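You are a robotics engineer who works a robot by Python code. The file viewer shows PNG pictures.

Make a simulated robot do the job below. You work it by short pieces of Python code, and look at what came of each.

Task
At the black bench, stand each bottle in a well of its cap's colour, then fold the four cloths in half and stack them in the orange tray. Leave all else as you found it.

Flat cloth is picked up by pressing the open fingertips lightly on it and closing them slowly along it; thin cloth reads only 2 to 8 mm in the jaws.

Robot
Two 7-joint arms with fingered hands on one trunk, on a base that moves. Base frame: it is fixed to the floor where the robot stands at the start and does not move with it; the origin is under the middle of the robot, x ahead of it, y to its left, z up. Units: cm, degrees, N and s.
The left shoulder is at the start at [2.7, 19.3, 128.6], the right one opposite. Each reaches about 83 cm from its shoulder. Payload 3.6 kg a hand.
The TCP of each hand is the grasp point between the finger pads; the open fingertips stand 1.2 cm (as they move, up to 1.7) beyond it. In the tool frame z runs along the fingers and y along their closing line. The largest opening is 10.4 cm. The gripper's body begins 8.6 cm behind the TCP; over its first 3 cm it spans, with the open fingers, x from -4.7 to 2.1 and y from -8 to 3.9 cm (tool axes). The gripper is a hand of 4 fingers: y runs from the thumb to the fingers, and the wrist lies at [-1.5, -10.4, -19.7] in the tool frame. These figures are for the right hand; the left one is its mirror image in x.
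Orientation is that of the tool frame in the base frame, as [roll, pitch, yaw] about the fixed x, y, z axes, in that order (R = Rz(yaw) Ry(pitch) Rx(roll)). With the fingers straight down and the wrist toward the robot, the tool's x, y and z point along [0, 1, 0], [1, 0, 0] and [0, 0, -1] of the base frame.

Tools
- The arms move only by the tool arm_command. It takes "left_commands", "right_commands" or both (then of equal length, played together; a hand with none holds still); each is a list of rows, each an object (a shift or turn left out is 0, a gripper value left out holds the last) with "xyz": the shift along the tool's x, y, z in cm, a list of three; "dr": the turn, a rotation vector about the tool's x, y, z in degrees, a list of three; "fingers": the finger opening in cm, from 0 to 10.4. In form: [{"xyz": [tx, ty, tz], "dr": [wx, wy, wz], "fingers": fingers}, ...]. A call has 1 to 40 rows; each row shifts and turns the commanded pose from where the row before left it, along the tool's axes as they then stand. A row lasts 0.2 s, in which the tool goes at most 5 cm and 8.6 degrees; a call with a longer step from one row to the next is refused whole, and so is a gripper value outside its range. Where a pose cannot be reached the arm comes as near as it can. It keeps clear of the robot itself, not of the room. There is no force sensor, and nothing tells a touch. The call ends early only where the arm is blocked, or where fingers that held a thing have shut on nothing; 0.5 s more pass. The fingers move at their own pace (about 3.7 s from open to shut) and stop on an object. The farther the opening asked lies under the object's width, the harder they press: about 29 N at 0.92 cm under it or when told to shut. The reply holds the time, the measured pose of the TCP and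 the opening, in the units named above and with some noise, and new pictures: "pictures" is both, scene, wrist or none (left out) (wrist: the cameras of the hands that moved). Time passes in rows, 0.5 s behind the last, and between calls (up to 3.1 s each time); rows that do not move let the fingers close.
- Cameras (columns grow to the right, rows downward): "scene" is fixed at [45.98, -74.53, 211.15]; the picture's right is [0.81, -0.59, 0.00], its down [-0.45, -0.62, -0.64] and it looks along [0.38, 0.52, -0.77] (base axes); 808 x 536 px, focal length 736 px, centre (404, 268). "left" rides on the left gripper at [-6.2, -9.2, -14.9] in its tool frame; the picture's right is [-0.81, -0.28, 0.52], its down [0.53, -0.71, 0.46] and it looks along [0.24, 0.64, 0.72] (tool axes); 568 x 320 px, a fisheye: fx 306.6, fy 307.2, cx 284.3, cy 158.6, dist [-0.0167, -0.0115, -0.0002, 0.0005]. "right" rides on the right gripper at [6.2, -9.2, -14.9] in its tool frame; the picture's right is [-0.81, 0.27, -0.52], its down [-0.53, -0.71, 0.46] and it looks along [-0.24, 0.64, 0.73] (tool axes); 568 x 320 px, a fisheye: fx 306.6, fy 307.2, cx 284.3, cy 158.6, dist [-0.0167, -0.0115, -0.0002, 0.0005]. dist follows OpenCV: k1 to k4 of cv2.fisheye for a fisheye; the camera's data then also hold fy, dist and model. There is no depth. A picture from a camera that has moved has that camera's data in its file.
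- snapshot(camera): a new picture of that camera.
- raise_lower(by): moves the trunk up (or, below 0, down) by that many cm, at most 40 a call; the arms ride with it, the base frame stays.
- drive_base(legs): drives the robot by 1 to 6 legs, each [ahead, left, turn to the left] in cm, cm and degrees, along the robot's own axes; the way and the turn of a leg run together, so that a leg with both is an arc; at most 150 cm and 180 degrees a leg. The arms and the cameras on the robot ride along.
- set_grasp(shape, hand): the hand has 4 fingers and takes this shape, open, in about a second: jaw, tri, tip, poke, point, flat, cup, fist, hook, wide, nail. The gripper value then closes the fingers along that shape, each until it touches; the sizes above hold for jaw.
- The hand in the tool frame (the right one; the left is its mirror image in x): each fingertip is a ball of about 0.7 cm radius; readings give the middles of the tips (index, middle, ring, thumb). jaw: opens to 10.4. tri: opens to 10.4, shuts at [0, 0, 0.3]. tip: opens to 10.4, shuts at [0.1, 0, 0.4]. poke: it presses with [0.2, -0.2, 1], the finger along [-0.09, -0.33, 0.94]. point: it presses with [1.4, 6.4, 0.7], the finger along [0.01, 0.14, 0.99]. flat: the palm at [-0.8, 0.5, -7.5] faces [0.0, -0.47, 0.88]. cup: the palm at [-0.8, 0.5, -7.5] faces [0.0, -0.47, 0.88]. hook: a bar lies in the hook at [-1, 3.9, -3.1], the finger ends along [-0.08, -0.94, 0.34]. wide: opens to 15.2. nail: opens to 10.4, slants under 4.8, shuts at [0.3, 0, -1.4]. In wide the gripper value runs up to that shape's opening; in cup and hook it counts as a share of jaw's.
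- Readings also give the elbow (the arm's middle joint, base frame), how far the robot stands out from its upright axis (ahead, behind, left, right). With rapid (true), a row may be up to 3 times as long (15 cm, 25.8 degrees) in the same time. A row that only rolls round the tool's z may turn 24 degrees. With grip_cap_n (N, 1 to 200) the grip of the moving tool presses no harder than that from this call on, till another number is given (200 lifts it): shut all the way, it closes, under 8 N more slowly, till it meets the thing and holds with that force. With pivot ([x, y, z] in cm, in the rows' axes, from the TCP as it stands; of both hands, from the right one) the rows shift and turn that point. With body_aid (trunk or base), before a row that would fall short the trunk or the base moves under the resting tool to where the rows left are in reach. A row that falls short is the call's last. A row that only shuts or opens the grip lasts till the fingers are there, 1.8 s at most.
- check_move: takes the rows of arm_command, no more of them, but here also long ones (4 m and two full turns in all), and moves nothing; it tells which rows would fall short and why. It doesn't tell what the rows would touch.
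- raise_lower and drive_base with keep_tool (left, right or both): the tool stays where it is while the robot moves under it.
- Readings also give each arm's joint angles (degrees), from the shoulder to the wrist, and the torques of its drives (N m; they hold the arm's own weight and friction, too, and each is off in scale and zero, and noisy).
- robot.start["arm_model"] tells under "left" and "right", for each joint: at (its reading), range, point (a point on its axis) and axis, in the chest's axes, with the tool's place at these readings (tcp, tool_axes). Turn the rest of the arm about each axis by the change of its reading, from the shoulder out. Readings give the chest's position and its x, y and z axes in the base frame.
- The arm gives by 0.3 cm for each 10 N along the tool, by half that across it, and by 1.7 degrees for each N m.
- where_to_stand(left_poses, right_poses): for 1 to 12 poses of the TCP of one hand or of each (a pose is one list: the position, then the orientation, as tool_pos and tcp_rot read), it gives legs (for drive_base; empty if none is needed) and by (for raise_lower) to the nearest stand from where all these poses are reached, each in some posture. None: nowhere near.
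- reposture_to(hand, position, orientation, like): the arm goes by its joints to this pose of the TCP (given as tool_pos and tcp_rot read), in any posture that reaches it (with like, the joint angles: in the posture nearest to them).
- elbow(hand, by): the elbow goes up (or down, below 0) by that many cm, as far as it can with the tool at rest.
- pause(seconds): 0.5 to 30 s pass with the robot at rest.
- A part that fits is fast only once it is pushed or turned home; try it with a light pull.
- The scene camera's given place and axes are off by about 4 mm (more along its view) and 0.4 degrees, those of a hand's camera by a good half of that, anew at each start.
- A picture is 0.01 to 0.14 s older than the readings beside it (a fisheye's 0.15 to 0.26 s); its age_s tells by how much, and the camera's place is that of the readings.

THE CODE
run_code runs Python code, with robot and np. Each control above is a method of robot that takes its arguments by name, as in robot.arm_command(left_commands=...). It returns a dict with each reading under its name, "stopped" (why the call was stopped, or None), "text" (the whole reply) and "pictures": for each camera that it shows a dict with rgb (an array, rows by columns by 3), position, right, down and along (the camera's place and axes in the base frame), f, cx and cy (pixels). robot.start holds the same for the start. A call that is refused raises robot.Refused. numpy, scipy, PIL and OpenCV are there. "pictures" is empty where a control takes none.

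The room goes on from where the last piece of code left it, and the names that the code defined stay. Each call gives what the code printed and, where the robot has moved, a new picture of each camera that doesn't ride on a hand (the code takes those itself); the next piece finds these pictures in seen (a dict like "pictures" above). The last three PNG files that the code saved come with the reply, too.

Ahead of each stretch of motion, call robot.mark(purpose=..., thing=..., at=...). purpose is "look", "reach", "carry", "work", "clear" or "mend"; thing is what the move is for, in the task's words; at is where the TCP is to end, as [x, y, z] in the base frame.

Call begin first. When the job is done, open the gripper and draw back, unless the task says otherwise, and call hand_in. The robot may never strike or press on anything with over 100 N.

Request:
begin()

```text
The code runs in /workdir/runs/start0.
time_s: 0.0
left_tool_pos: [51.32, 31.3, 106.22]
left_tcp_rot: [-180.0, 0.0, 90.0]
left_gripper_width: 10.37
left_shape: jaw
left_fingertips: [[-0.62, 5.82, 0.32], [1.1, 5.96, 0.41], [2.74, 6.02, 0.04], [0.03, -5.92, 0.19]]
left_joint angles: [44.9, 35.5, -3.2, 106.6, 35.1, -95.9, 12.2]
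left_joint torques: [12.86, 6.48, 3.99, 4.42, -0.06, 0.63, 0.09]
left_elbow: [18.4, 37.3, 108.3]
right_tool_pos: [46.64, -9.92, 97.23]
right_tcp_rot: [179.9, 0.1, 90.0]
right_gripper_width: 10.37
right_shape: jaw
right_fingertips: [[0.6, 5.75, 0.26], [-1.09, 5.89, 0.39], [-2.84, 5.94, 0.07], [0.0, -5.96, 0.14]]
right_joint angles: [35.1, 13.2, -25.7, 117.3, 4.7, -97.4, 28.9]
right_joint torques: [10.18, 0.32, 2.23, 6.08, -0.42, 0.53, 0.23]
right_elbow: [16.4, -25.2, 101.0]
trunk travel left (down, up): [-50.8, 2.9]
robot x, y, heading: [-0.25, 0.03, 0.1]
stands out: [59.0, 26.0, 44.0, 32.0]
chest position: [0.79, 0.0, 129.04]
chest axes: [[0.9715, 0.0, -0.2369], [0.0, 1.0, 0.0], [0.2369, 0.0, 0.9715]]
at 0 s; pictures: scene
```

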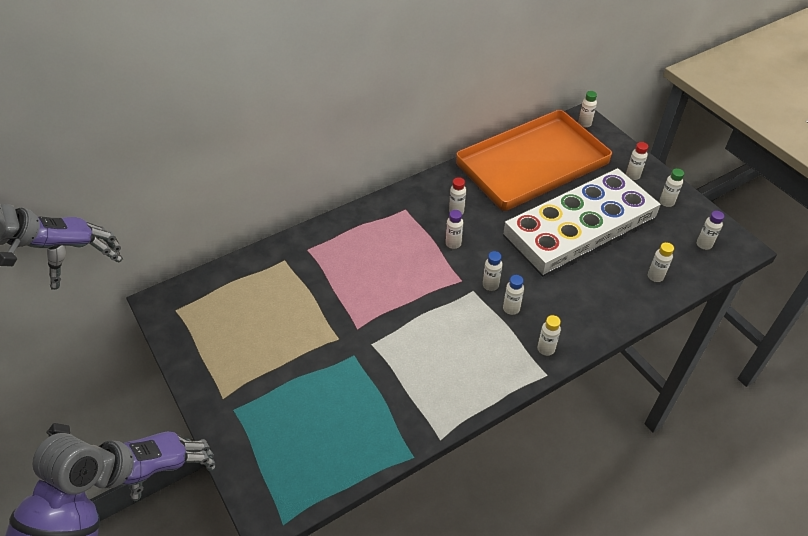

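```python
import json, cv2
from PIL import Image
s=robot.start
print(s.keys())
print(s['arm_model'])
for k,v in s['pictures'].items():
    print(k,{a:b for a,b in v.items() if a!='rgb'})
r=robot.snapshot(camera='scene')
print(r.keys())
sc0=r['pictures']['scene']
Image.fromarray(sc0['rgb']).resize((1616,1072),Image.LANCZOS).save('scene2x.png')
for c in ['left','right']:
    r=robot.snapshot(camera=c)
    p=r['pictures'][c]
    print({a:b for a,b in p.items() if a!='rgb'})
    Image.fromarray(p['rgb']).resize((1136,640),Image.LANCZOS).save(c+'.png')
```

```text
dict_keys(['stopped', 'text', 'time_s', 'left_tool_pos', 'left_tcp_rot', 'left_gripper_width', 'left_shape', 'left_fingertips', 'left_joint angles', 'left_joint torques', 'left_elbow', 'right_tool_pos', 'right_tcp_rot', 'right_gripper_width', 'right_shape', 'right_fingertips', 'right_joint angles', 'right_joint torques', 'right_elbow', 'trunk travel left (down, up)', 'robot x, y, heading', 'stands out', 'chest position', 'chest axes', 'pictures', 'arm_model'])
{'left': {'at': [44.86, 35.53, -3.2, 106.62, 35.08, -95.95, 12.19], 'range': [[-66.0, 170.0], [-23.0, 147.0], [-147.0, 147.0], [2.0, 144.0], [-164.0, 164.0], [-115.0, 115.0], [-172.0, 172.0]], 'point': [[2.0, 12.46, 0.0], [2.0, 19.26, 0.0], [7.37, 24.7, -5.4], [22.04, 37.26, -16.01], [29.19, 36.91, -9.52], [39.69, 32.8, 6.5], [43.94, 32.8, 3.01]], 'axis': [[0.0, -1.0, 0.0], [0.7088, 0.0, 0.7054], [-0.5741, -0.5811, 0.5768], [0.3697, -0.8126, -0.4506], [-0.5359, 0.2097, -0.8178], [-0.1338, -0.9775, -0.163], [-0.7736, 0.0002, 0.6337]], 'slides': [False, False, False, False, False, False, False], 'tcp': [54.5, 31.3, -10.2], 'tool_axes': [[0.0, 1.0, -0.0003], [0.9716, 0.0, 0.2365], [0.2365, -0.0002, -0.9716]]}, 'right': {'at': [35.08, 13.24, -25.67, 117.28, 4.66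, -97.38, 28.92], 'range': [[-66.0, 170.0], [-23.0, 147.0], [-147.0, 147.0], [2.0, 144.0], [-164.0, 164.0], [-115.0, 115.0], [-172.0, 172.0]], 'point': [[2.0, -12.46, 0.0], [2.0, -19.26, 0.0], [7.24, -21.41, -7.46], [21.77, -25.18, -23.58], [28.43, -20.79, -18.12], [37.24, -11.39, -3.37], [41.5, -11.4, -6.84]], 'axis': [[0.0, -1.0, 0.0], [-0.8184, 0.0, -0.5747], [0.5594, -0.2291, -0.7966], [0.2358, -0.8773, 0.4179], [0.4498, 0.4797, 0.7533], [0.305, -0.8753, 0.3753], [0.7746, -0.0012, -0.6324]], 'slides': [False, False, False, False, False, False, False], 'tcp': [52.08, -9.92, -20.04], 'tool_axes': [[0.0009, 1.0, -0.0008], [0.9712, -0.0007, 0.2381], [0.2381, -0.001, -0.9712]]}}
scene {'position': array([ 45.98, -74.53, 211.15]), 'right': array([ 0.8069, -0.5907,  0.    ]), 'down': array([-0.4531, -0.6188, -0.6417]), 'along': array([ 0.3791,  0.5178, -0.767 ]), 'f': 736.3, 'cx': 404.0, 'cy': 268.0, 'age_s': 0.048}
right {'position': array([ 37.33,  -3.73, 112.1 ]), 'right': array([ 0.274 , -0.8093,  0.5195]), 'down': array([-0.7132, -0.5335, -0.4548]), 'along': array([ 0.6452, -0.2459, -0.7234]), 'f': 306.6, 'cx': 284.3, 'cy': 158.6, 'fy': 307.2, 'dist': array([-0.0167, -0.0115, -0.0002,  0.0005]), 'model': 'fisheye', 'age_s': 0.173}
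left {'position': array([ 42.19,  25.17, 121.07]), 'right': array([-0.2752, -0.8112, -0.5159]), 'down': array([-0.7136,  0.5319, -0.4558]), 'along': array([ 0.6442,  0.2428, -0.7253]), 'f': 306.6, 'cx': 284.3, 'cy': 158.6, 'fy': 307.2, 'dist': array([-0.0167, -0.0115, -0.0002,  0.0005]), 'model': 'fisheye', 'age_s': 0.214}
dict_keys(['stopped', 'text', 'taken', 'pictures'])
{'position': array([ 42.19,  25.17, 121.07]), 'right': array([-0.2752, -0.8112, -0.5159]), 'down': array([-0.7136,  0.5319, -0.4558]), 'along': array([ 0.6442,  0.2428, -0.7253]), 'f': 306.6, 'cx': 284.3, 'cy': 158.6, 'fy': 307.2, 'dist': array([-0.0167, -0.0115, -0.0002,  0.0005]), 'model': 'fisheye', 'age_s': 0.214}
{'position': array([ 37.33,  -3.73, 112.1 ]), 'right': array([ 0.274 , -0.8093,  0.5195]), 'down': array([-0.7132, -0.5335, -0.4548]), 'along': array([ 0.6452, -0.2459, -0.7234]), 'f': 306.6, 'cx': 284.3, 'cy': 158.6, 'fy': 307.2, 'dist': array([-0.0167, -0.0115, -0.0002,  0.0005]), 'model': 'fisheye', 'age_s': 0.173}
at 0 s; pictures: scene2x.png, left.png, right.png
```

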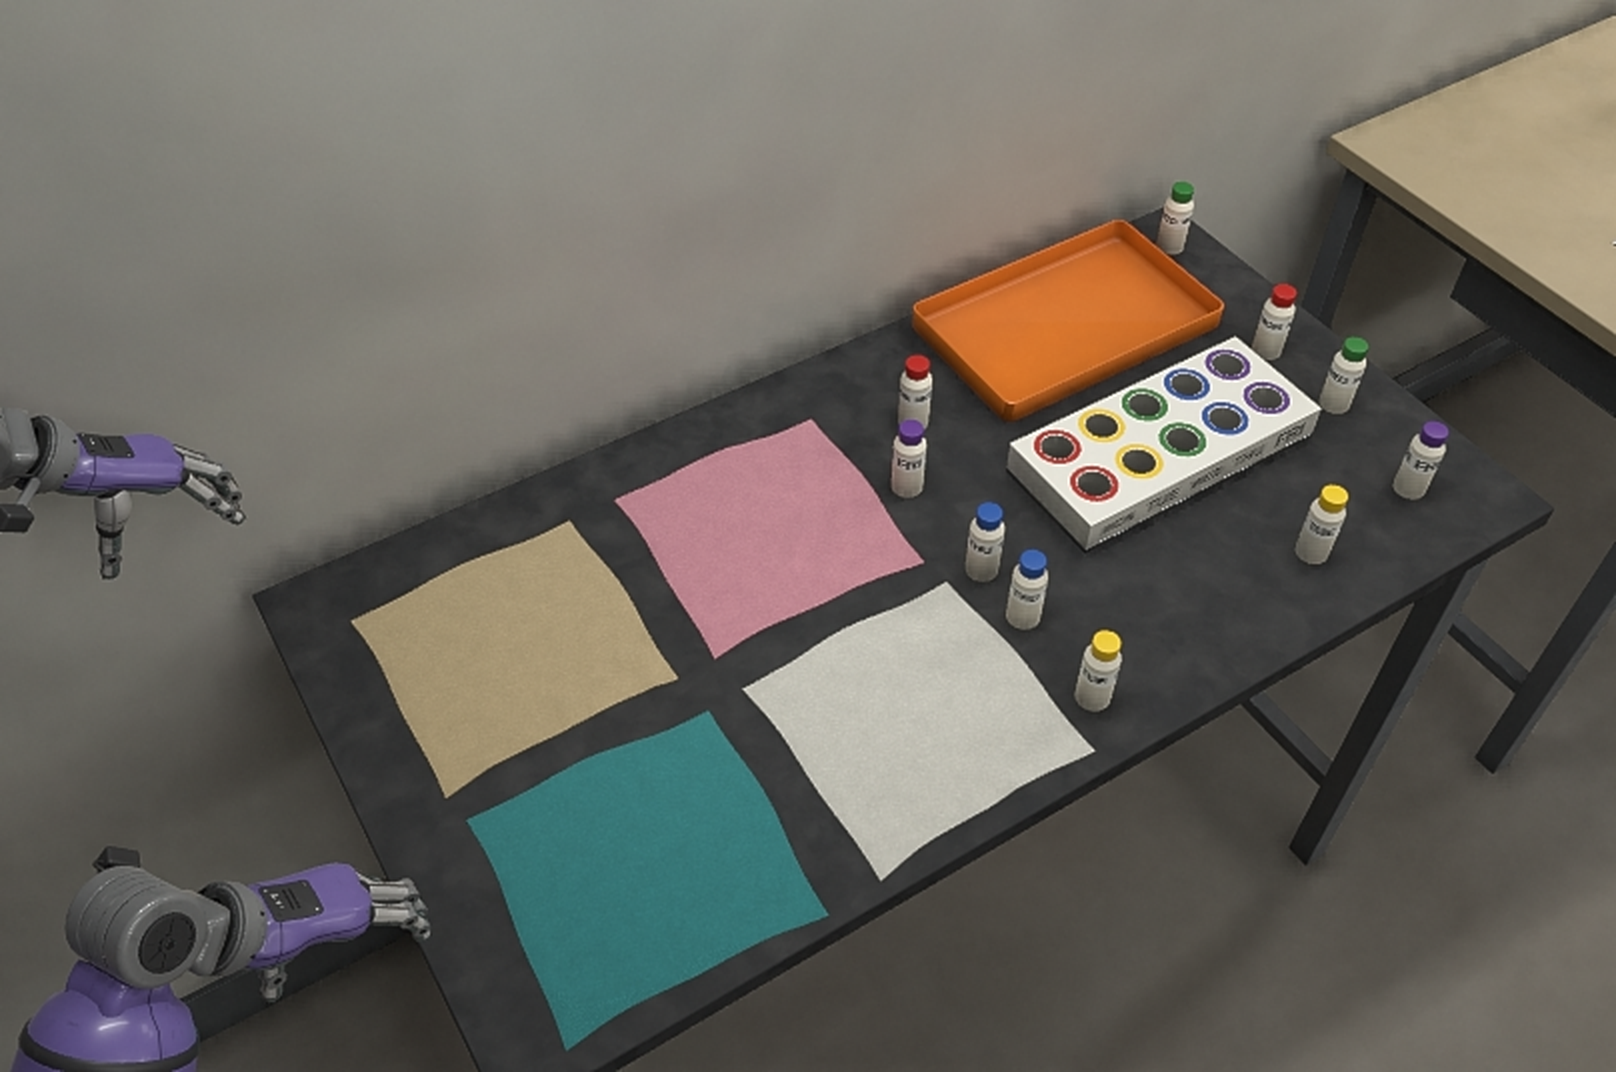

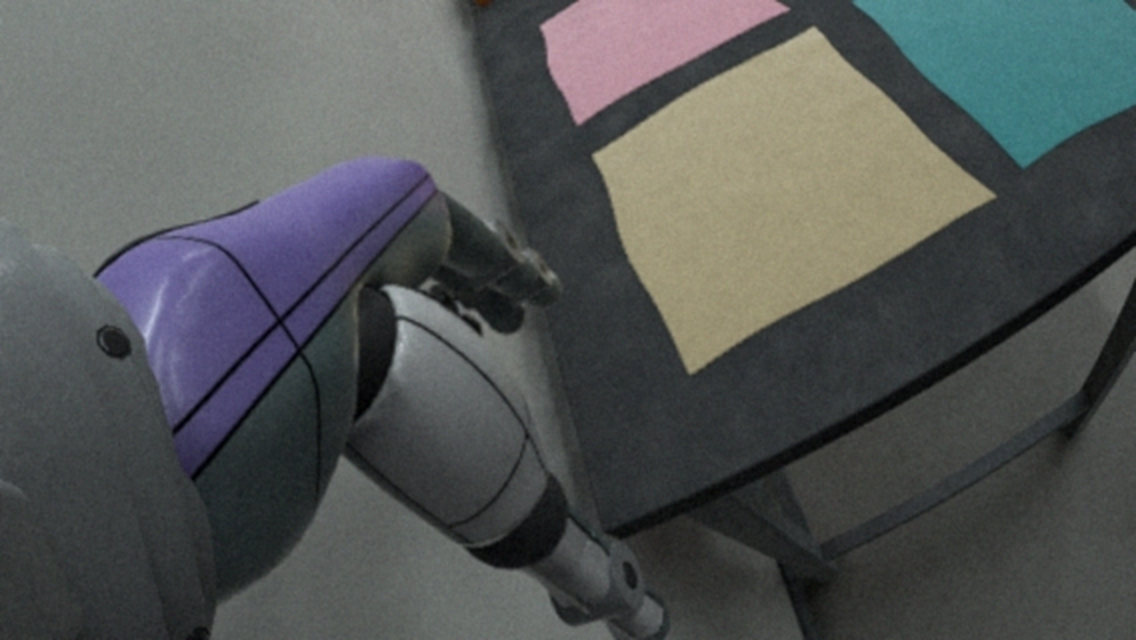

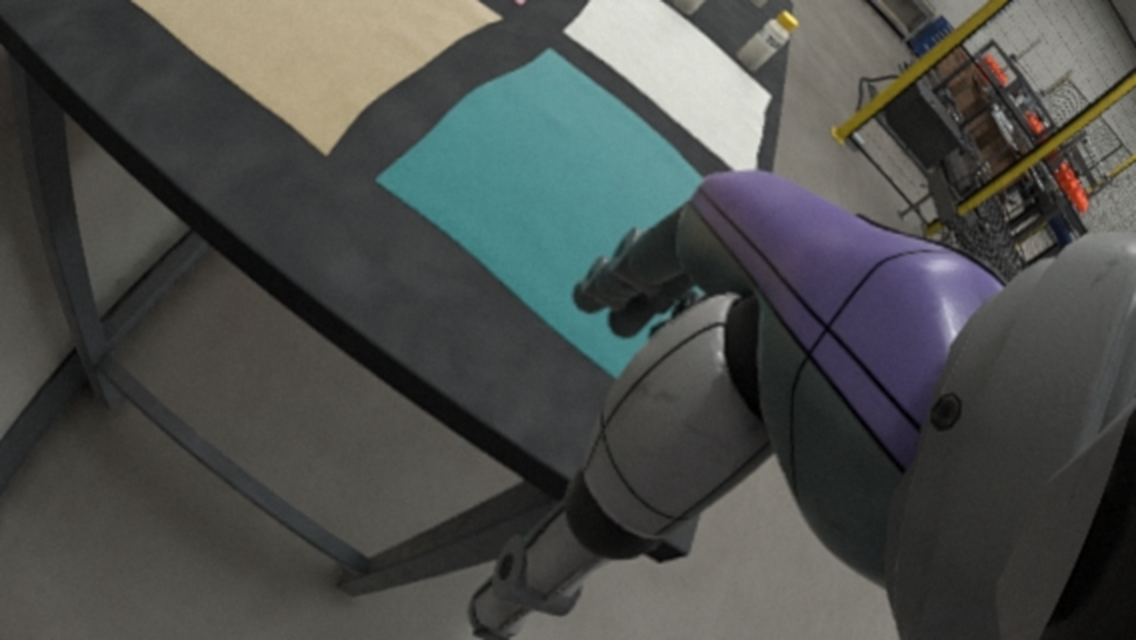

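```python
from scipy.spatial.transform import Rotation as Rot
def ray(p,u,v):
    if p.get('model')=='fisheye':
        K=np.array([[p['f'],0,p['cx']],[0,p['fy'],p['cy']],[0,0,1.]])
        xd=(u-p['cx'])/p['f']; yd=(v-p['cy'])/p['fy']
        td=np.hypot(xd,yd); t=td
        k=p['dist']
        for _ in range(20):
            t=td/(1+k[0]*t**2+k[1]*t**4+k[2]*t**6+k[3]*t**8)
        sc=np.sin(t)/td if td>1e-9 else 1
        d=xd*sc*np.array(p['right'])+yd*sc*np.array(p['down'])+np.cos(t)*np.array(p['along'])
    else:
        d=(u-p['cx'])/p['f']*np.array(p['right'])+(v-p['cy'])/p['f']*np.array(p['down'])+np.array(p['along'])
    return np.array(p['position'],float), d/np.linalg.norm(d)
def proj(p,X):
    X=np.asarray(X,float); d=X-np.array(p['position'])
    x=d@np.array(p['right']); y=d@np.array(p['down']); z=d@np.array(p['along'])
    if p.get('model')=='fisheye':
        r=np.hypot(x,y); t=np.arctan2(r,z); k=p['dist']
        td=t*(1+k[0]*t**2+k[1]*t**4+k[2]*t**6+k[3]*t**8)
        r=np.maximum(r,1e-9)
        return np.stack([p['cx']+p['f']*td*x/r, p['cy']+p['fy']*td*y/r],-1)
    return np.stack([p['cx']+p['f']*x/z,p['cy']+p['f']*y/z],-1)
def onz(p,u,v,z):
    o,d=ray(p,u,v); return o+d*(z-o[2])/d[2]
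def tri(rays):
    A=np.zeros((3,3));b=np.zeros(3)
    for o,d in rays:
        M=np.eye(3)-np.outer(d,d);A+=M;b+=M@o
    X=np.linalg.solve(A,b)
    return X,[round(float(np.linalg.norm(np.cross(X-o,d))),2) for o,d in rays]
np.set_printoptions(precision=2,suppress=True,linewidth=160)
L0=robot.snapshot(camera='left')['pictures']['left'];R0=robot.snapshot(camera='right')['pictures']['right']
def h(x): return (x+0.5)/2-0.5
def rr(p,u,v): return ray(p,h(u),h(v))
print(tri([rr(sc0,446,797),rr(L0,996,196),rr(R0,328,155)]))
print(tri([rr(sc0,467,821),rr(L0,1025,167),rr(R0,376,180)]))
print(tri([rr(sc0,677,679),rr(L0,814,27),rr(R0,502,18)]))
print(tri([rr(sc0,351,621),rr(L0,691,375)]))
print(tri([rr(sc0,570,521),rr(L0,593,156)]))
print(tri([rr(sc0,709,711),rr(R0,551,48)]))
print(tri([rr(sc0,743,689),rr(R0,565,32)]))
print(tri([rr(sc0,615,499),rr(L0,578,125)]))
print(tri([rr(sc0,253,596),rr(L0,605,530)]))
```

```text
(array([61.15,  4.87, 85.32]), [0.85, 0.76, 0.36])
(array([61.51,  1.39, 85.44]), [0.84, 0.71, 0.21])
(array([86.64,  3.43, 85.29]), [0.73, 0.92, 0.35])
(array([62.52, 29.98, 85.77]), [0.73, 0.73])
(array([88.18, 28.51, 85.73]), [0.66, 0.66])
(array([86.39, -2.23, 85.53]), [0.11, 0.11])
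(array([90.61, -2.21, 85.63]), [0.03, 0.03])
(array([93.9 , 28.23, 85.81]), [0.61, 0.61])
(array([55.52, 39.29, 85.9 ]), [0.84, 0.84])
at 0 s; pictures: none, as the robot has not moved
```

```python
def avg(cam,n=6):
    ps=[robot.snapshot(camera=cam)['pictures'][cam] for _ in range(n)]
    p=dict(ps[-1]); p['rgb']=np.clip(np.mean([q['rgb'].astype(float) for q in ps],0)+.5,0,255).astype(np.uint8); return p
sc0=avg('scene',8)
def crop(p,box,k,name,marks=None):
    x0,y0,x1,y1=box
    im=cv2.resize(p['rgb'][y0:y1,x0:x1],None,fx=k,fy=k,interpolation=cv2.INTER_CUBIC).copy()
    if marks is not None:
        for m in marks:
            u,v=m
            cv2.drawMarker(im,(int(round((u-x0+.5)*k-.5)),int(round((v-y0+.5)*k-.5))),(0,255,255),cv2.MARKER_CROSS,9,1)
    Image.fromarray(im).save(name)
crop(sc0,(430,80,790,370),4,'a.png')
ZT=85.5
for n,(u,v) in dict(tNL=(253,596),tFR=(1553,511),tFL=(1170,206),tedge=(480,1070),tedge2=(600,1068)).items():
    print(n,onz(sc0,h(u),h(v),ZT))
cl=dict(tan=[(351,621),(570,521),(677,679),(446,797)],pink=[(615,499),(811,419),(924,562),(715,658)],teal=[(467,821),(709,711),(829,915),(567,1049)],white=[(743,689),(946,582),(1095,750),(881,881)])
for n,c in cl.items(): print(n,[onz(sc0,h(u),h(v),ZT)[:2] for u,v in c])
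print('wood',[onz(sc0,h(u),h(v),ZT)[:2] for u,v in [(1330,138),(1615,15),(1615,320)]])
```

```text
tNL [54.92 38.87 85.5 ]
tFR [178.11 -36.32  85.5 ]
tFL [182.9   28.67  85.5 ]
tedge [ 50.37 -21.05  85.5 ]
tedge2 [ 58.73 -26.96  85.5 ]
tan [array([61.99, 29.55]), array([87.83, 27.94]), array([85.87,  2.86]), array([60.3 ,  4.49])]
pink [array([93.62, 27.77]), array([119.11,  24.85]), array([116.15,  -0.13]), array([90.49,  2.74])]
teal [array([60.71,  0.95]), array([86.35, -2.34]), array([ 82.91, -27.27]), array([ 57.28, -23.87])]
white [array([90.65, -2.17]), array([116.32,  -3.7 ]), array([114.7 , -28.78]), array([ 88.84, -27.41])]
wood [array([212.74,  26.28]), array([274.46,  21.71]), array([211.79, -21.24])]
at 0 s; pictures: a.png
```

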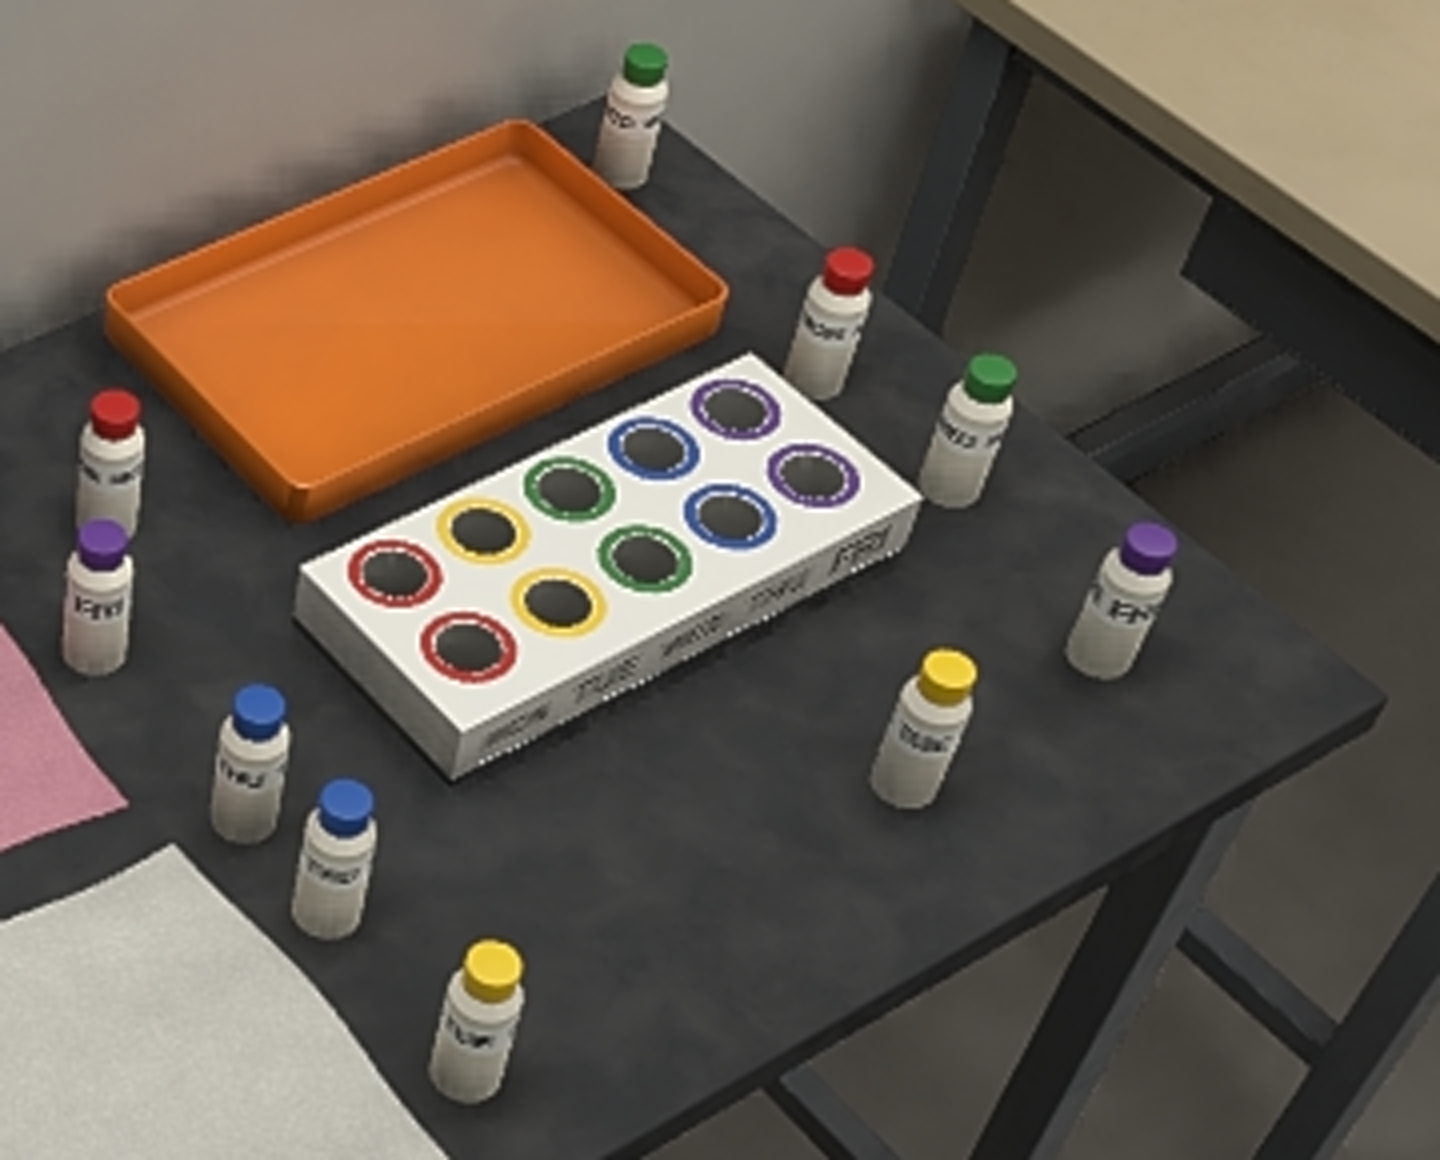

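```python
def c4(u,v): return (430+(u+.5)/4-.5, 80+(v+.5)/4-.5)
# bottle: cap top centre, base front bottom
bt=dict(g_far=((646,59),(624,174)),r_R=((849,264),(815,380)),g_R=((993,372),(951,487)),p_R=((1150,541),(1099,658)),y_R=((950,668),(903,785)),
 r_L=((115,407),None),p_L=((102,537),(95,656)),b1=((260,704),(245,820)),b2=((347,800),(327,916)),y_L=((493,961),(466,1079)))
for n,(t,b) in bt.items():
    if b is None: continue
    B=onz(sc0,*c4(*b),ZT)
    o,d=ray(sc0,*c4(*t)); s_=((B-o)[:2]@d[:2])/(d[:2]@d[:2]); T=o+d*s_
    print(n,B,T,T[2]-ZT)
for n,(t,b) in dict(c1=((461,730),(453,781)),c2=((302,566),(296,615)),c3=((922,497),(906,546)),tray=((298,487),(296,521))).items():
    B=onz(sc0,*c4(*b),ZT)
    o,d=ray(sc0,*c4(*t)); s_=((B-o)[:2]@d[:2])/(d[:2]@d[:2]); T=o+d*s_
    print(n,B,T,T[2]-ZT)
wl=dict(rF=(395,573),rN=(468,647),yF=(482,530),yN=(559,602),gF=(569,489),gN=(644,559),bF=(653,449),bN=(730,516),pF=(735,409),pN=(813,475))
for n,w in wl.items(): print(n,onz(sc0,*c4(*w),ZT+4))
for w in [(302,566),(461,730),(922,497),(751,353)]: print(onz(sc0,*c4(*w),ZT+4))
for w in [(104,295),(296,491),(731,291),(520,118)]: print('tray',onz(sc0,*c4(*w),ZT+3))
```

```text
g_far [176.84  22.31  85.5 ] [176.64  22.58  94.74] 9.235268607695275
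r_R [172.05   1.02  85.5 ] [171.95   1.19  94.82] 9.320143098788208
g_R [171.59 -10.28  85.5 ] [171.54 -10.17  94.79] 9.288460142089463
p_R [167.72 -24.54  85.5 ] [167.65 -24.37  95.  ] 9.498511356460611
y_R [151.48 -24.27  85.5 ] [151.45 -24.22  95.18] 9.681108494796874
p_L [121.5    9.49  85.5 ] [121.41   9.57  95.24] 9.73991094637698
b1 [120.6   -4.73  85.5 ] [120.53  -4.66  95.15] 9.654358676425147
b2 [119.86 -12.28  85.5 ] [119.8  -12.22  95.27] 9.772556343222703
y_L [118.67 -24.24  85.5 ] [118.56 -24.07  95.63] 10.133878740182993
c1 [131.65  -9.41  85.5 ] [131.54  -9.26  89.78] 4.282372608767119
c2 [132.88   5.1   85.5 ] [132.82   5.16  89.59] 4.091487940983896
c3 [165.63 -12.01  85.5 ] [165.57 -11.9   89.53] 4.0303973582703065
tray [137.9   10.84  85.5 ] [137.78  10.97  88.31] 2.8148704218565683
rF [136.79   1.69  89.5 ]
rN [136.23  -4.9   89.5 ]
yF [143.13   1.26  89.5 ]
yN [142.71  -5.42  89.5 ]
gF [149.52   0.7   89.5 ]
gN [148.98  -5.88  89.5 ]
bF [155.87   0.17  89.5 ]
bN [155.46  -6.37  89.5 ]
pF [162.29  -0.3   89.5 ]
pN [161.85  -6.9   89.5 ]
[132.89   5.22  89.5 ]
[131.74  -9.11  89.5 ]
[165.6  -11.88  89.5 ]
[166.7    2.56  89.5 ]
tray [139.05  30.77  88.5 ]
tray [137.33  10.66  88.5 ]
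tray [170.91   7.91  88.5 ]
tray [172.31  28.2   88.5 ]
at 0 s; pictures: none, as the robot has not moved
```

```python
def P(x,y,z,yaw=175.5,roll=180,pitch=0): return [x,y,z,roll,pitch,yaw]
def wts(l=None,r=None):
    kw={}
    if l: kw['left_poses']=l
    if r: kw['right_poses']=r
    try:
        o=robot.where_to_stand(**kw); print(o['text']); return o
    except robot.Refused as e: print('REF',e)
wts(r=[P(176.7,22.4,94)])
wts(r=[P(172,1,94),P(171.5,-10,94),P(167.7,-24.4,94),P(151.5,-24.2,94),P(162,0,94),P(149,0,94)])
wts(l=[P(121.4,9.5,94),P(122.5,17,94),P(118.6,-24.2,94),P(137,1.7,94),P(162,0,94)],r=[P(172,1,94),P(171.5,-10,94),P(167.7,-24.4,94),P(151.5,-24.2,94),P(162,0,94),P(137,0,94)])
wts(l=[P(121.4,9.5,94),P(122.5,17,94),P(118.6,-24.2,94),P(137,1.7,94),P(162,0,94)],r=[P(176.7,22.4,94),P(172,1,94),P(171.5,-10,94),P(167.7,-24.4,94),P(151.5,-24.2,94),P(162,0,94),P(137,0,94)])
wts(l=[P(145,25,88)],r=[P(165,24,88)])
wts(l=[P(65,16,86.5)],r=[P(85,15,86.5)])
```

```text
legs: [[120.0, -37.5, 0.0], [0.0, 0.0, 90.0]]
by: -20.0
legs: [[112.5, -37.5, 0.0], [0.0, 0.0, 90.0]]
by: 0.0
legs: None
by: None
legs: None
by: None
legs: None
by: None
legs: [[37.5, 7.5, 0.0]]
by: -10.0
at 0 s; pictures: scene
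```

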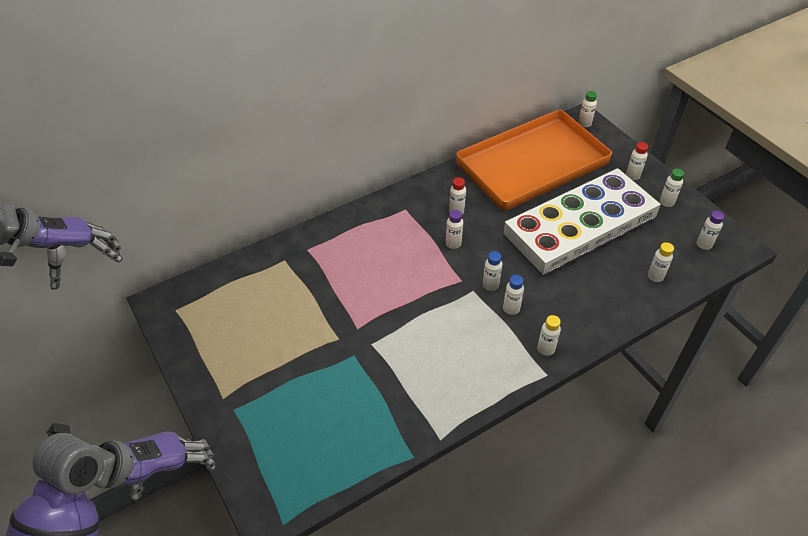

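```python
AM=robot.start['arm_model']
ST=dict(robot.start)
def Rm(rpy): return Rot.from_euler('xyz',rpy,degrees=True).as_matrix()
def rpy(R): return Rot.from_matrix(R).as_euler('xyz',degrees=True)
def pose(hand,st=None):
    st=st or ST
    return np.array(st[hand+'_tool_pos'],float),Rm(st[hand+'_tcp_rot'])
def row_between(p0,R0,p1,R1):
    return dict(xyz=[float(a) for a in R0.T@(p1-p0)],dr=[float(a) for a in Rot.from_matrix(R0.T@R1).as_rotvec(degrees=True)])
p0,R0_=pose('right')
for x in [66,70,74,78,82,86,90,95,100]:
    o=robot.check_move(right_commands=[row_between(p0,R0_,np.array([x,-19.,93]),R0_)])
    print(x,o['text'].replace('\n',' | '))
print(o.keys())
for x in [70,75,80,85,90,95]:
    print(x);wts(r=[[x,-19,93,180,0,90]])
```

```text
66 every row is in reach | right fingertips at the last pose, as now bent (base frame): [[71.8, -18.4, 92.7], [71.9, -20.1, 92.6], [71.9, -21.8, 93.0], [60.1, -19.0, 92.8]]
70 every row is in reach | right fingertips at the last pose, as now bent (base frame): [[75.8, -18.4, 92.7], [75.9, -20.1, 92.6], [75.9, -21.8, 93.0], [64.1, -19.0, 92.8]]
74 right hand would fall short: row 1 (row 1: the arm is stretched; short by 2.7 cm and 0.0 degrees; the last pose is in reach with the trunk moved by -15.0 cm; with body_aid the robot looks for a place from which the rows are in reach) | right fingertips at the last pose, as now bent (base frame): [[79.8, -18.4, 92.7], [79.9, -20.1, 92.6], [79.9, -21.8, 93.0], [68.1, -19.0, 92.8]]
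78 right hand would fall short: row 1 (row 1: the arm is stretched; short by 6.7 cm and 0.0 degrees; the last pose is in reach with the trunk moved by -15.0 cm; with body_aid the robot looks for a place from which the rows are in reach) | right fingertips at the last pose, as now bent (base frame): [[83.8, -18.4, 92.7], [83.9, -20.1, 92.6], [83.9, -21.8, 93.0], [72.1, -19.0, 92.8]]
82 right hand would fall short: row 1 (row 1: the arm is stretched; short by 10.7 cm and 0.0 degrees; no clear posture reaches the last pose from here; it does with the base 10.0 cm ahead and 0.0 to the left and the trunk moved by -15.0; with body_aid the robot looks for a place from which the rows are in reach) | right fingertips at the last pose, as now bent (base frame): [[87.8, -18.4, 92.7], [87.9, -20.1, 92.6], [87.9, -21.8, 93.0], [76.1, -19.0, 92.8]]
86 right hand would fall short: row 1 (row 1: the arm is stretched; short by 14.7 cm and 0.0 degrees; no clear posture reaches the last pose from here; it does with the base 20.0 cm ahead and 0.0 to the left; with body_aid the robot looks for a place from which the rows are in reach) | right fingertips at the last pose, as now bent (base frame): [[91.8, -18.4, 92.7], [91.9, -20.1, 92.6], [91.9, -21.8, 93.0], [80.1, -19.0, 92.8]]
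90 right hand would fall short: row 1 (row 1: the arm is stretched; short by 18.7 cm and 0.0 degrees; no clear posture reaches the last pose from here; it does with the base 20.0 cm ahead and 0.0 to the left and the trunk moved by -15.0; with body_aid the robot looks for a place from which the rows are in reach) | right fingertips at the last pose, as now bent (base frame): [[95.8, -18.4, 92.7], [95.9, -20.1, 92.6], [95.9, -21.8, 93.0], [84.1, -19.0, 92.8]]
95 right hand would fall short: row 1 (row 1: the arm is stretched; short by 23.7 cm and 0.0 degrees; no clear posture reaches the last pose from here; it does with the base 20.0 cm ahead and 0.0 to the left and the trunk moved by -30.0; with body_aid the robot looks for a place from which the rows are in reach) | right fingertips at the last pose, as now bent (base frame): [[100.8, -18.4, 92.7], [100.9, -20.1, 92.6], [100.9, -21.8, 93.0], [89.1, -19.0, 92.8]]
100 right hand would fall short: row 1 (row 1: the arm is stretched; short by 28.7 cm and 0.0 degrees; no clear posture reaches the last pose from here; it does with the base 30.0 cm ahead and 0.0 to the left and the trunk moved by -15.0; with body_aid the robot looks for a place from which the rows are in reach) | right fingertips at the last pose, as now bent (base frame): [[105.8, -18.4, 92.7], [105.9, -20.1, 92.6], [105.9, -21.8, 93.0], [94.1, -19.0, 92.8]]
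dict_keys(['stopped', 'text', 'right hand would fall short', 'right fingertips at the last pose, as now bent (base frame)', 'pictures'])
70
legs: [[7.5, 0.0, 0.0]]
by: -10.0
75
legs: [[15.0, 0.0, 0.0]]
by: -10.0
80
legs: [[15.0, 0.0, 0.0]]
by: -10.0
85
legs: [[22.5, 0.0, 0.0]]
by: -10.0
90
legs: [[30.0, 0.0, 0.0]]
by: -10.0
95
legs: [[30.0, 0.0, 0.0]]
by: -10.0
at 0 s; pictures: scene
```

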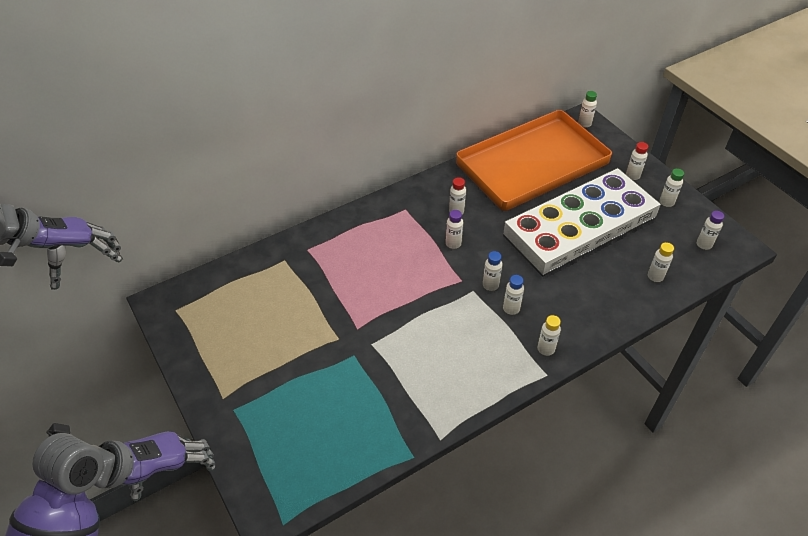

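```python
R0=avg('right',6)
im=cv2.resize(R0['rgb'],None,fx=2.5,fy=2.5,interpolation=cv2.INTER_CUBIC).copy()
for x in range(0,301,50):
    for y in range(-200,1,25):
        u,v=proj(R0,[x,y,0])
        if 0<u<568 and 0<v<320:
            cv2.circle(im,(int(u*2.5),int(v*2.5)),3,(0,255,255),-1)
            cv2.putText(im,f'{x},{y}',(int(u*2.5)+3,int(v*2.5)),cv2.FONT_HERSHEY_SIMPLEX,0.35,(255,255,0),1)
Image.fromarray(im).save('a.png')
for uv in [(808,536),(600,536),(808,300),(652,430),(745,385)]: print(onz(sc0,*uv,0))
```

```text
[184.61 -81.19   0.  ]
[136.51 -45.97  -0.  ]
[259.06 -30.22   0.  ]
[174.13 -32.05   0.  ]
[211.41 -39.08   0.  ]
at 0 s; pictures: a.png
```

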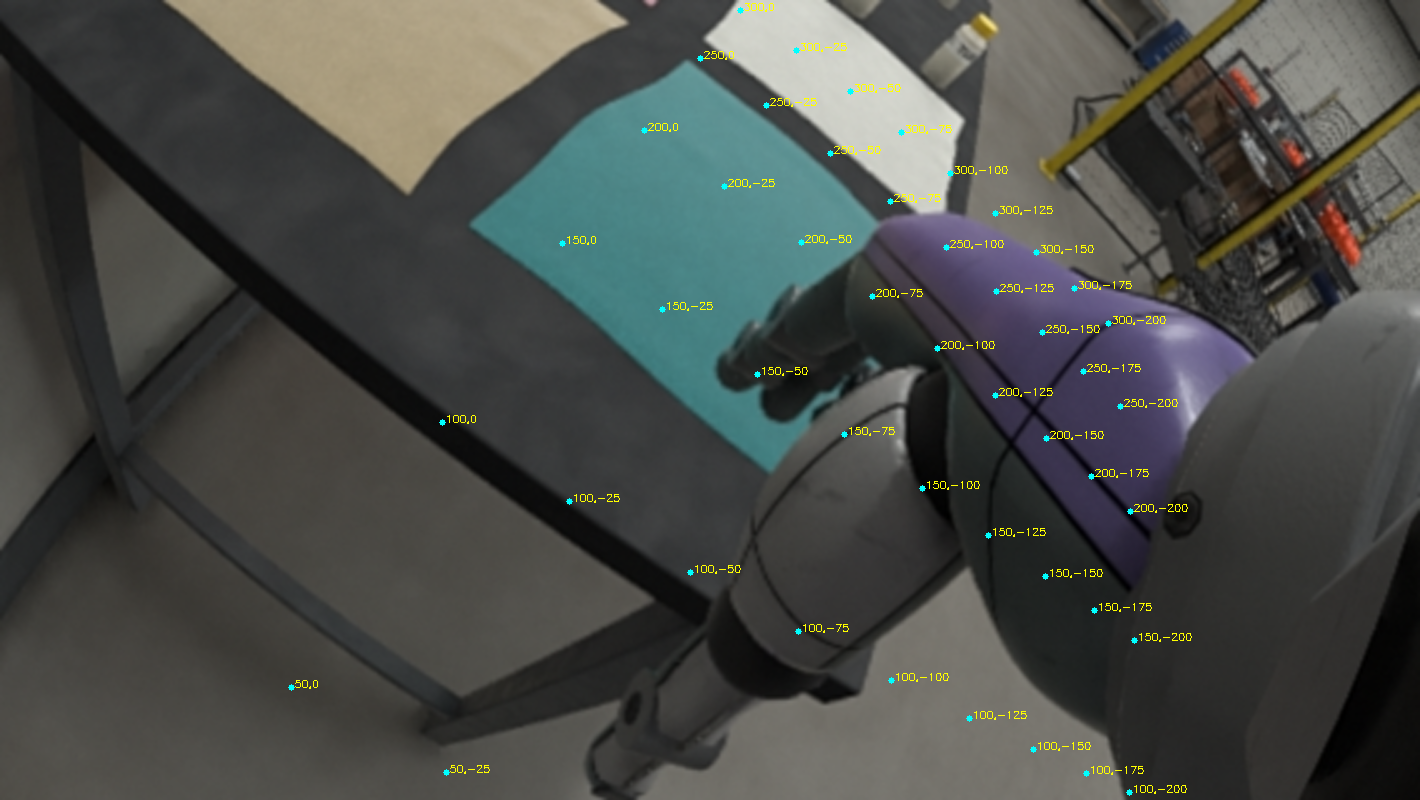

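```python
from scipy.optimize import least_squares
def chest(st=None):
    st=st or ST
    return np.array(st['chest position'],float),np.array(st['chest axes'],float).T
def fk(hand,q,ch):
    m=AM[hand]; R=np.eye(3); t=np.zeros(3); pts=[]
    for i in range(7):
        a=np.array(m['axis'][i]); a=a/np.linalg.norm(a); p=np.array(m['point'][i])
        pts.append(R@p+t)
        Ri=Rot.from_rotvec(a*np.radians(q[i]-m['at'][i])).as_matrix()
        t=t+R@(p-Ri@p); R=R@Ri
    tp=R@np.array(m['tcp'])+t; TR=R@np.array(m['tool_axes']).T
    c,C=ch
    return c+C@tp, C@TR, [c+C@x for x in pts]
for hd in ['left','right']:
    a,b,pts=fk(hd,ST[hd+'_joint angles'],chest()); print(a,rpy(b),pts[3],pts[5])
def ik(hand,p,R,ch,q0=None,w=0.003):
    m=AM[hand]; q0=np.array(q0 if q0 is not None else m['at'],float); lo,hi=np.array(m['range']).T
    lo=lo+3;hi=hi-3
    def f(q):
        a,b,_=fk(hand,q,ch)
        return np.r_[a-p,Rot.from_matrix(R.T@b).as_rotvec(degrees=True)*0.5,w*(q-q0)]
    s=least_squares(f,np.clip(q0,lo+.1,hi-.1),bounds=(lo,hi),max_nfev=40)
    return s.x,np.linalg.norm(s.fun[:6])
Rd=Rm([180,0,90])
for z in [93,104]:
    print('z',z)
    for x in [30,36,42,50,60,68]:
        print(x,' '.join(f"{y}:{'--' if e>0.3 else ''}{q[3]:.0f}/{q[5]:.0f}" for y in [-40,-30,-20,-10,0,10,20] for q,e in [ik('right',np.array([x,y,z]),Rd,chest())]))
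```

```text
[ 51.35  31.27 106.25] [179.96   0.07  89.99] [ 18.43  37.25 108.27] [ 40.9   32.79 125.97]
[46.62 -9.86 97.25] [179.94   0.02  90.04] [ 16.36 -25.16 100.98] [ 36.16 -11.36 116.96]
z 93
30 -40:127/-83 -30:140/-81 -20:--141/-82 -10:--141/-96 0:133/-103 10:118/-105 20:97/-105
36 -40:119/-82 -30:131/-82 -20:136/-87 -10:134/-95 0:125/-100 10:110/-101 20:89/-99
42 -40:109/-79 -30:120/-81 -20:125/-86 -10:123/-93 0:115/-96 10:100/-95 20:79/-93
50 -40:92/-74 -30:103/-78 -20:108/-83 -10:106/-87 0:98/-88 10:83/-87 20:59/-82
60 -40:63/-66 -30:76/-70 -20:81/-74 -10:79/-76 0:70/-75 10:51/-70 20:--34/-58
68 -40:--12/-46 -30:40/-57 -20:49/-61 -10:46/-61 0:26/-54 10:--12/-46 20:--25/-48
z 104
30 -40:135/-111 -30:--141/-107 -20:--141/-96 -10:--141/-112 0:--141/-112 10:--127/-112 20:104/-112
36 -40:127/-105 -30:139/-108 -20:--141/-112 -10:--141/-112 0:133/-112 10:117/-112 20:96/-112
42 -40:116/-100 -30:128/-103 -20:133/-109 -10:131/-112 0:122/-112 10:107/-112 20:86/-109
50 -40:99/-92 -30:110/-97 -20:115/-102 -10:113/-106 0:105/-106 10:91/-103 20:68/-95
60 -40:72/-82 -30:84/-87 -20:88/-90 -10:87/-92 0:78/-91 10:61/-86 20:--38/-67
68 -40:31/-66 -30:53/-74 -20:59/-77 -10:57/-77 0:44/-73 10:--14/-57 20:--27/-56
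at 0 s; pictures: none, as the robot has not moved
```

```python
from scipy.spatial.transform import Slerp
def upd(r):
    for k,v in r.items():
        if k not in('pictures','text'): ST[k]=v
    if r.get('stopped'): print('STOPPED:',r['stopped'])
    return r
def show(hands=('left','right')):
    for hd in hands:
        print(hd,ST[hd+'_tool_pos'],ST[hd+'_tcp_rot'],'w',ST[hd+'_gripper_width'],'q',ST[hd+'_joint angles'],'el',ST[hd+'_elbow'])
    print('t',ST['time_s'],'base',ST['robot x, y, heading'],'chest',ST['chest position'],ST['chest axes'][0],ST['trunk travel left (down, up)'],ST['stands out'])
def dense(p0,R0,wps,blend=3.0):
    """wps: list of (p,R). returns dense positions/rotations with rounded corners"""
    Ps=[np.array(p0,float)]+[np.array(w[0],float) for w in wps]; Rs=[R0]+[w[1] for w in wps]
    L=[max(np.linalg.norm(Ps[i+1]-Ps[i]),np.degrees(Rot.from_matrix(Rs[i].T@Rs[i+1]).magnitude())*5/8.3,1e-3) for i in range(len(wps))]
    S=np.r_[0,np.cumsum(L)]
    s=np.linspace(0,S[-1],600)
    X=np.stack([np.interp(s,S,[p[k] for p in Ps]) for k in range(3)],1)
    for i in range(1,len(wps)):
        b=min(blend,L[i-1]/2,L[i]/2)
        A=Ps[i]+(Ps[i-1]-Ps[i])*b/L[i-1]; B=Ps[i]+(Ps[i+1]-Ps[i])*b/L[i]
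        m=(s>S[i]-b)&(s<S[i]+b); t=((s[m]-S[i]+b)/(2*b))[:,None]
        X[m]=(1-t)**2*A+2*t*(1-t)*Ps[i]+t**2*B
    return s,S,X,Slerp(S,Rot.from_matrix(Rs))
def profile(T,v,acc,vend,n=None):
    # sample arc length with ramps; v,acc per row
    ss=np.linspace(0,T,400)
    vv=np.minimum(v,np.minimum(np.sqrt((acc*0.5)**2+2*acc*ss),np.sqrt(vend**2+2*acc*0.6*(T-ss))))
    tt=np.r_[0,np.cumsum(np.diff(ss)/(0.5*(vv[1:]+vv[:-1])))]
    N=max(1,int(np.ceil(tt[-1]))) if n is None else n
    return np.interp(np.arange(1,N+1)/N*tt[-1],tt,ss)
def plan(hand,wps,f=None,v=4.6,acc=1.5,vend=0.4,blend=3.0,n=None,start=None):
    """returns list of absolute (p,R,f)"""
    p0,R0=start if start is not None else pose(hand)
    s,S,X,sl=dense(p0,R0,wps,blend)
    out=[]
    for a in profile(S[-1],v,acc,vend,n):
        a=min(a,S[-1])
        out.append([np.array([np.interp(a,s,X[:,k]) for k in range(3)]),sl(a).as_matrix(),None])
    if f is not None: out[0][2]=f
    return out
def torows(hand,tr):
    p,R=pose(hand); rows=[]
    for q,Q,f in tr:
        r=row_between(p,R,q,Q)
        if f is not None: r['fingers']=float(f)
        rows.append(r); p,R=q,Q
    return rows
def pad(tr,n): return tr+[[tr[-1][0],tr[-1][1],None] for _ in range(n-len(tr))]
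def mk(l,r):
    kw={}; n=max(len(l or []),len(r or []))
    if l: kw['left_commands']=torows('left',pad(l,n))
    if r: kw['right_commands']=torows('right',pad(r,n))
    return kw
def chk(l=None,r=None):
    o=robot.check_move(**mk(l,r)); t=o['text'].split('\n'); t=[x for x in t if 'fingertips' not in x]; print('check:',t); return 'every row is in reach' in o['text'] and 'fall short' not in o['text']
def go(l=None,r=None,check=True,**kw):
    if check and not chk(l,r): raise RuntimeError('not in reach')
    o=upd(robot.arm_command(**mk(l,r),**kw))
    for hd,tr in(('left',l),('right',r)):
        if tr:
            p,R=pose(hd); print(hd,'rows',len(tr),'err',p-tr[-1][0],round(np.degrees(Rot.from_matrix(R.T@tr[-1][1]).magnitude()),2),'w',ST[hd+'_gripper_width'])
    ex=[x for x in o['text'].split('\n') if ':' not in x or x.split(':')[0] not in robot.start]
    if ex: print(ex)
    return o
def twist(a,b):
    th=np.radians(b[2]-a[2]); d=np.array(b[:2])-np.array(a[:2]); ang=-np.radians(a[2])-th/2
    k=1 if abs(th)<1e-6 else (th/2)/np.sin(th/2)
    return [float(k*(np.cos(ang)*d[0]-np.sin(ang)*d[1])),float(k*(np.sin(ang)*d[0]+np.cos(ang)*d[1])),float(b[2]-a[2])]
robot.mark(purpose='reach',thing='bottles',at=[168,-22,106])
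go(r=plan('right',[([44,-20,106],Rd)],f=5.6))
A=[16,-62,0];B=[144.3,-65,85.5]
legs=[twist([0,0,0],A),twist(A,B)];print(legs)
o=upd(robot.drive_base(legs=legs)); show()
```

```text
check: ['every row is in reach']
right rows 7 err [0.01 0.03 0.03] 0.1 w 5.51
["right joints allow a turn about the tool's z of: [10.0, -220.0]"]
[[16.0, -62.0, 0.0], [101.31985821664935, -98.1497261429466, 85.5]]
left [114.86, -10.12, 106.22] [180.0, 0.0, 176.7] w 10.37 q [44.9, 35.5, -3.2, 106.6, 35.1, -95.9, 12.2] el [107.0, -42.6, 108.3]
right [165.64, -20.42, 106.01] [179.9, 0.0, 176.6] w 5.52 q [38.6, 22.6, -8.4, 129.3, 21.4, -111.7, 21.9] el [174.9, -47.5, 103.5]
t 16.5 base [143.08, -63.02, 86.7] chest [143.17, -62.39, 129.04] [0.0565, 0.9698, -0.2371] [-50.8, 2.9] [59.0, 26.0, 44.0, 37.0]
at 16 s; pictures: scene
```

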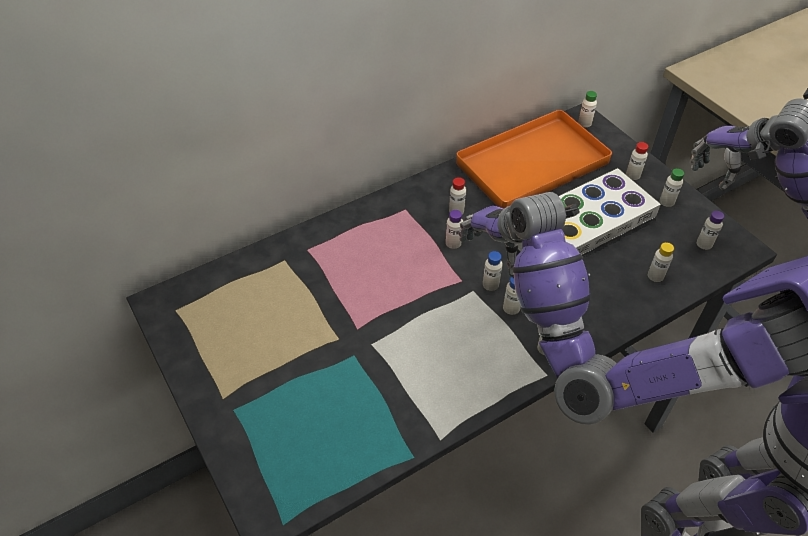

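```python
L1=avg('left',6);R1=avg('right',6);S1=avg('scene',4)
def big(p,name,k=2.5,marks=None,gain=1.0):
    q=dict(p); q['rgb']=np.clip(p['rgb'].astype(float)*gain,0,255).astype(np.uint8)
    crop(q,(0,0,p['rgb'].shape[1],p['rgb'].shape[0]),k,name,marks)
W={n:onz(sc0,*c4(*w),ZT+4) for n,w in wl.items()}
Bt={n:onz(sc0,*c4(*t),ZT+9.6) for n,(t,b) in bt.items()}
print(Bt)
pts=list(W.values())+list(Bt.values())
big(L1,'a.png',marks=[proj(L1,x) for x in pts]);big(R1,'b.png',marks=[proj(R1,x) for x in pts])
crop(S1,(520,60,808,536),2.5,'c.png')
print(ST['left_fingertips'],ST['right_fingertips'])
```

```text
{'g_far': array([176.23,  22.28,  95.1 ]), 'r_R': array([171.65,   1.01,  95.1 ]), 'g_R': array([171.2 , -10.35,  95.1 ]), 'p_R': array([167.54, -24.41,  95.1 ]), 'y_R': array([151.52, -24.18,  95.1 ]), 'r_L': array([128.55,  17.27,  95.1 ]), 'p_L': array([121.5 ,   9.67,  95.1 ]), 'b1': array([120.57,  -4.63,  95.1 ]), 'b2': array([119.91, -12.13,  95.1 ]), 'y_L': array([118.9 , -23.84,  95.1 ])}
[[-0.62, 5.82, 0.32], [1.1, 5.96, 0.41], [2.74, 6.02, 0.04], [0.03, -5.92, 0.19]] [[0.62, 3.51, 0.4], [-1.16, 3.47, 0.44], [-2.66, 3.68, 0.01], [-0.03, -3.55, 0.32]]
at 16 s; pictures: a.png, b.png, c.png
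```

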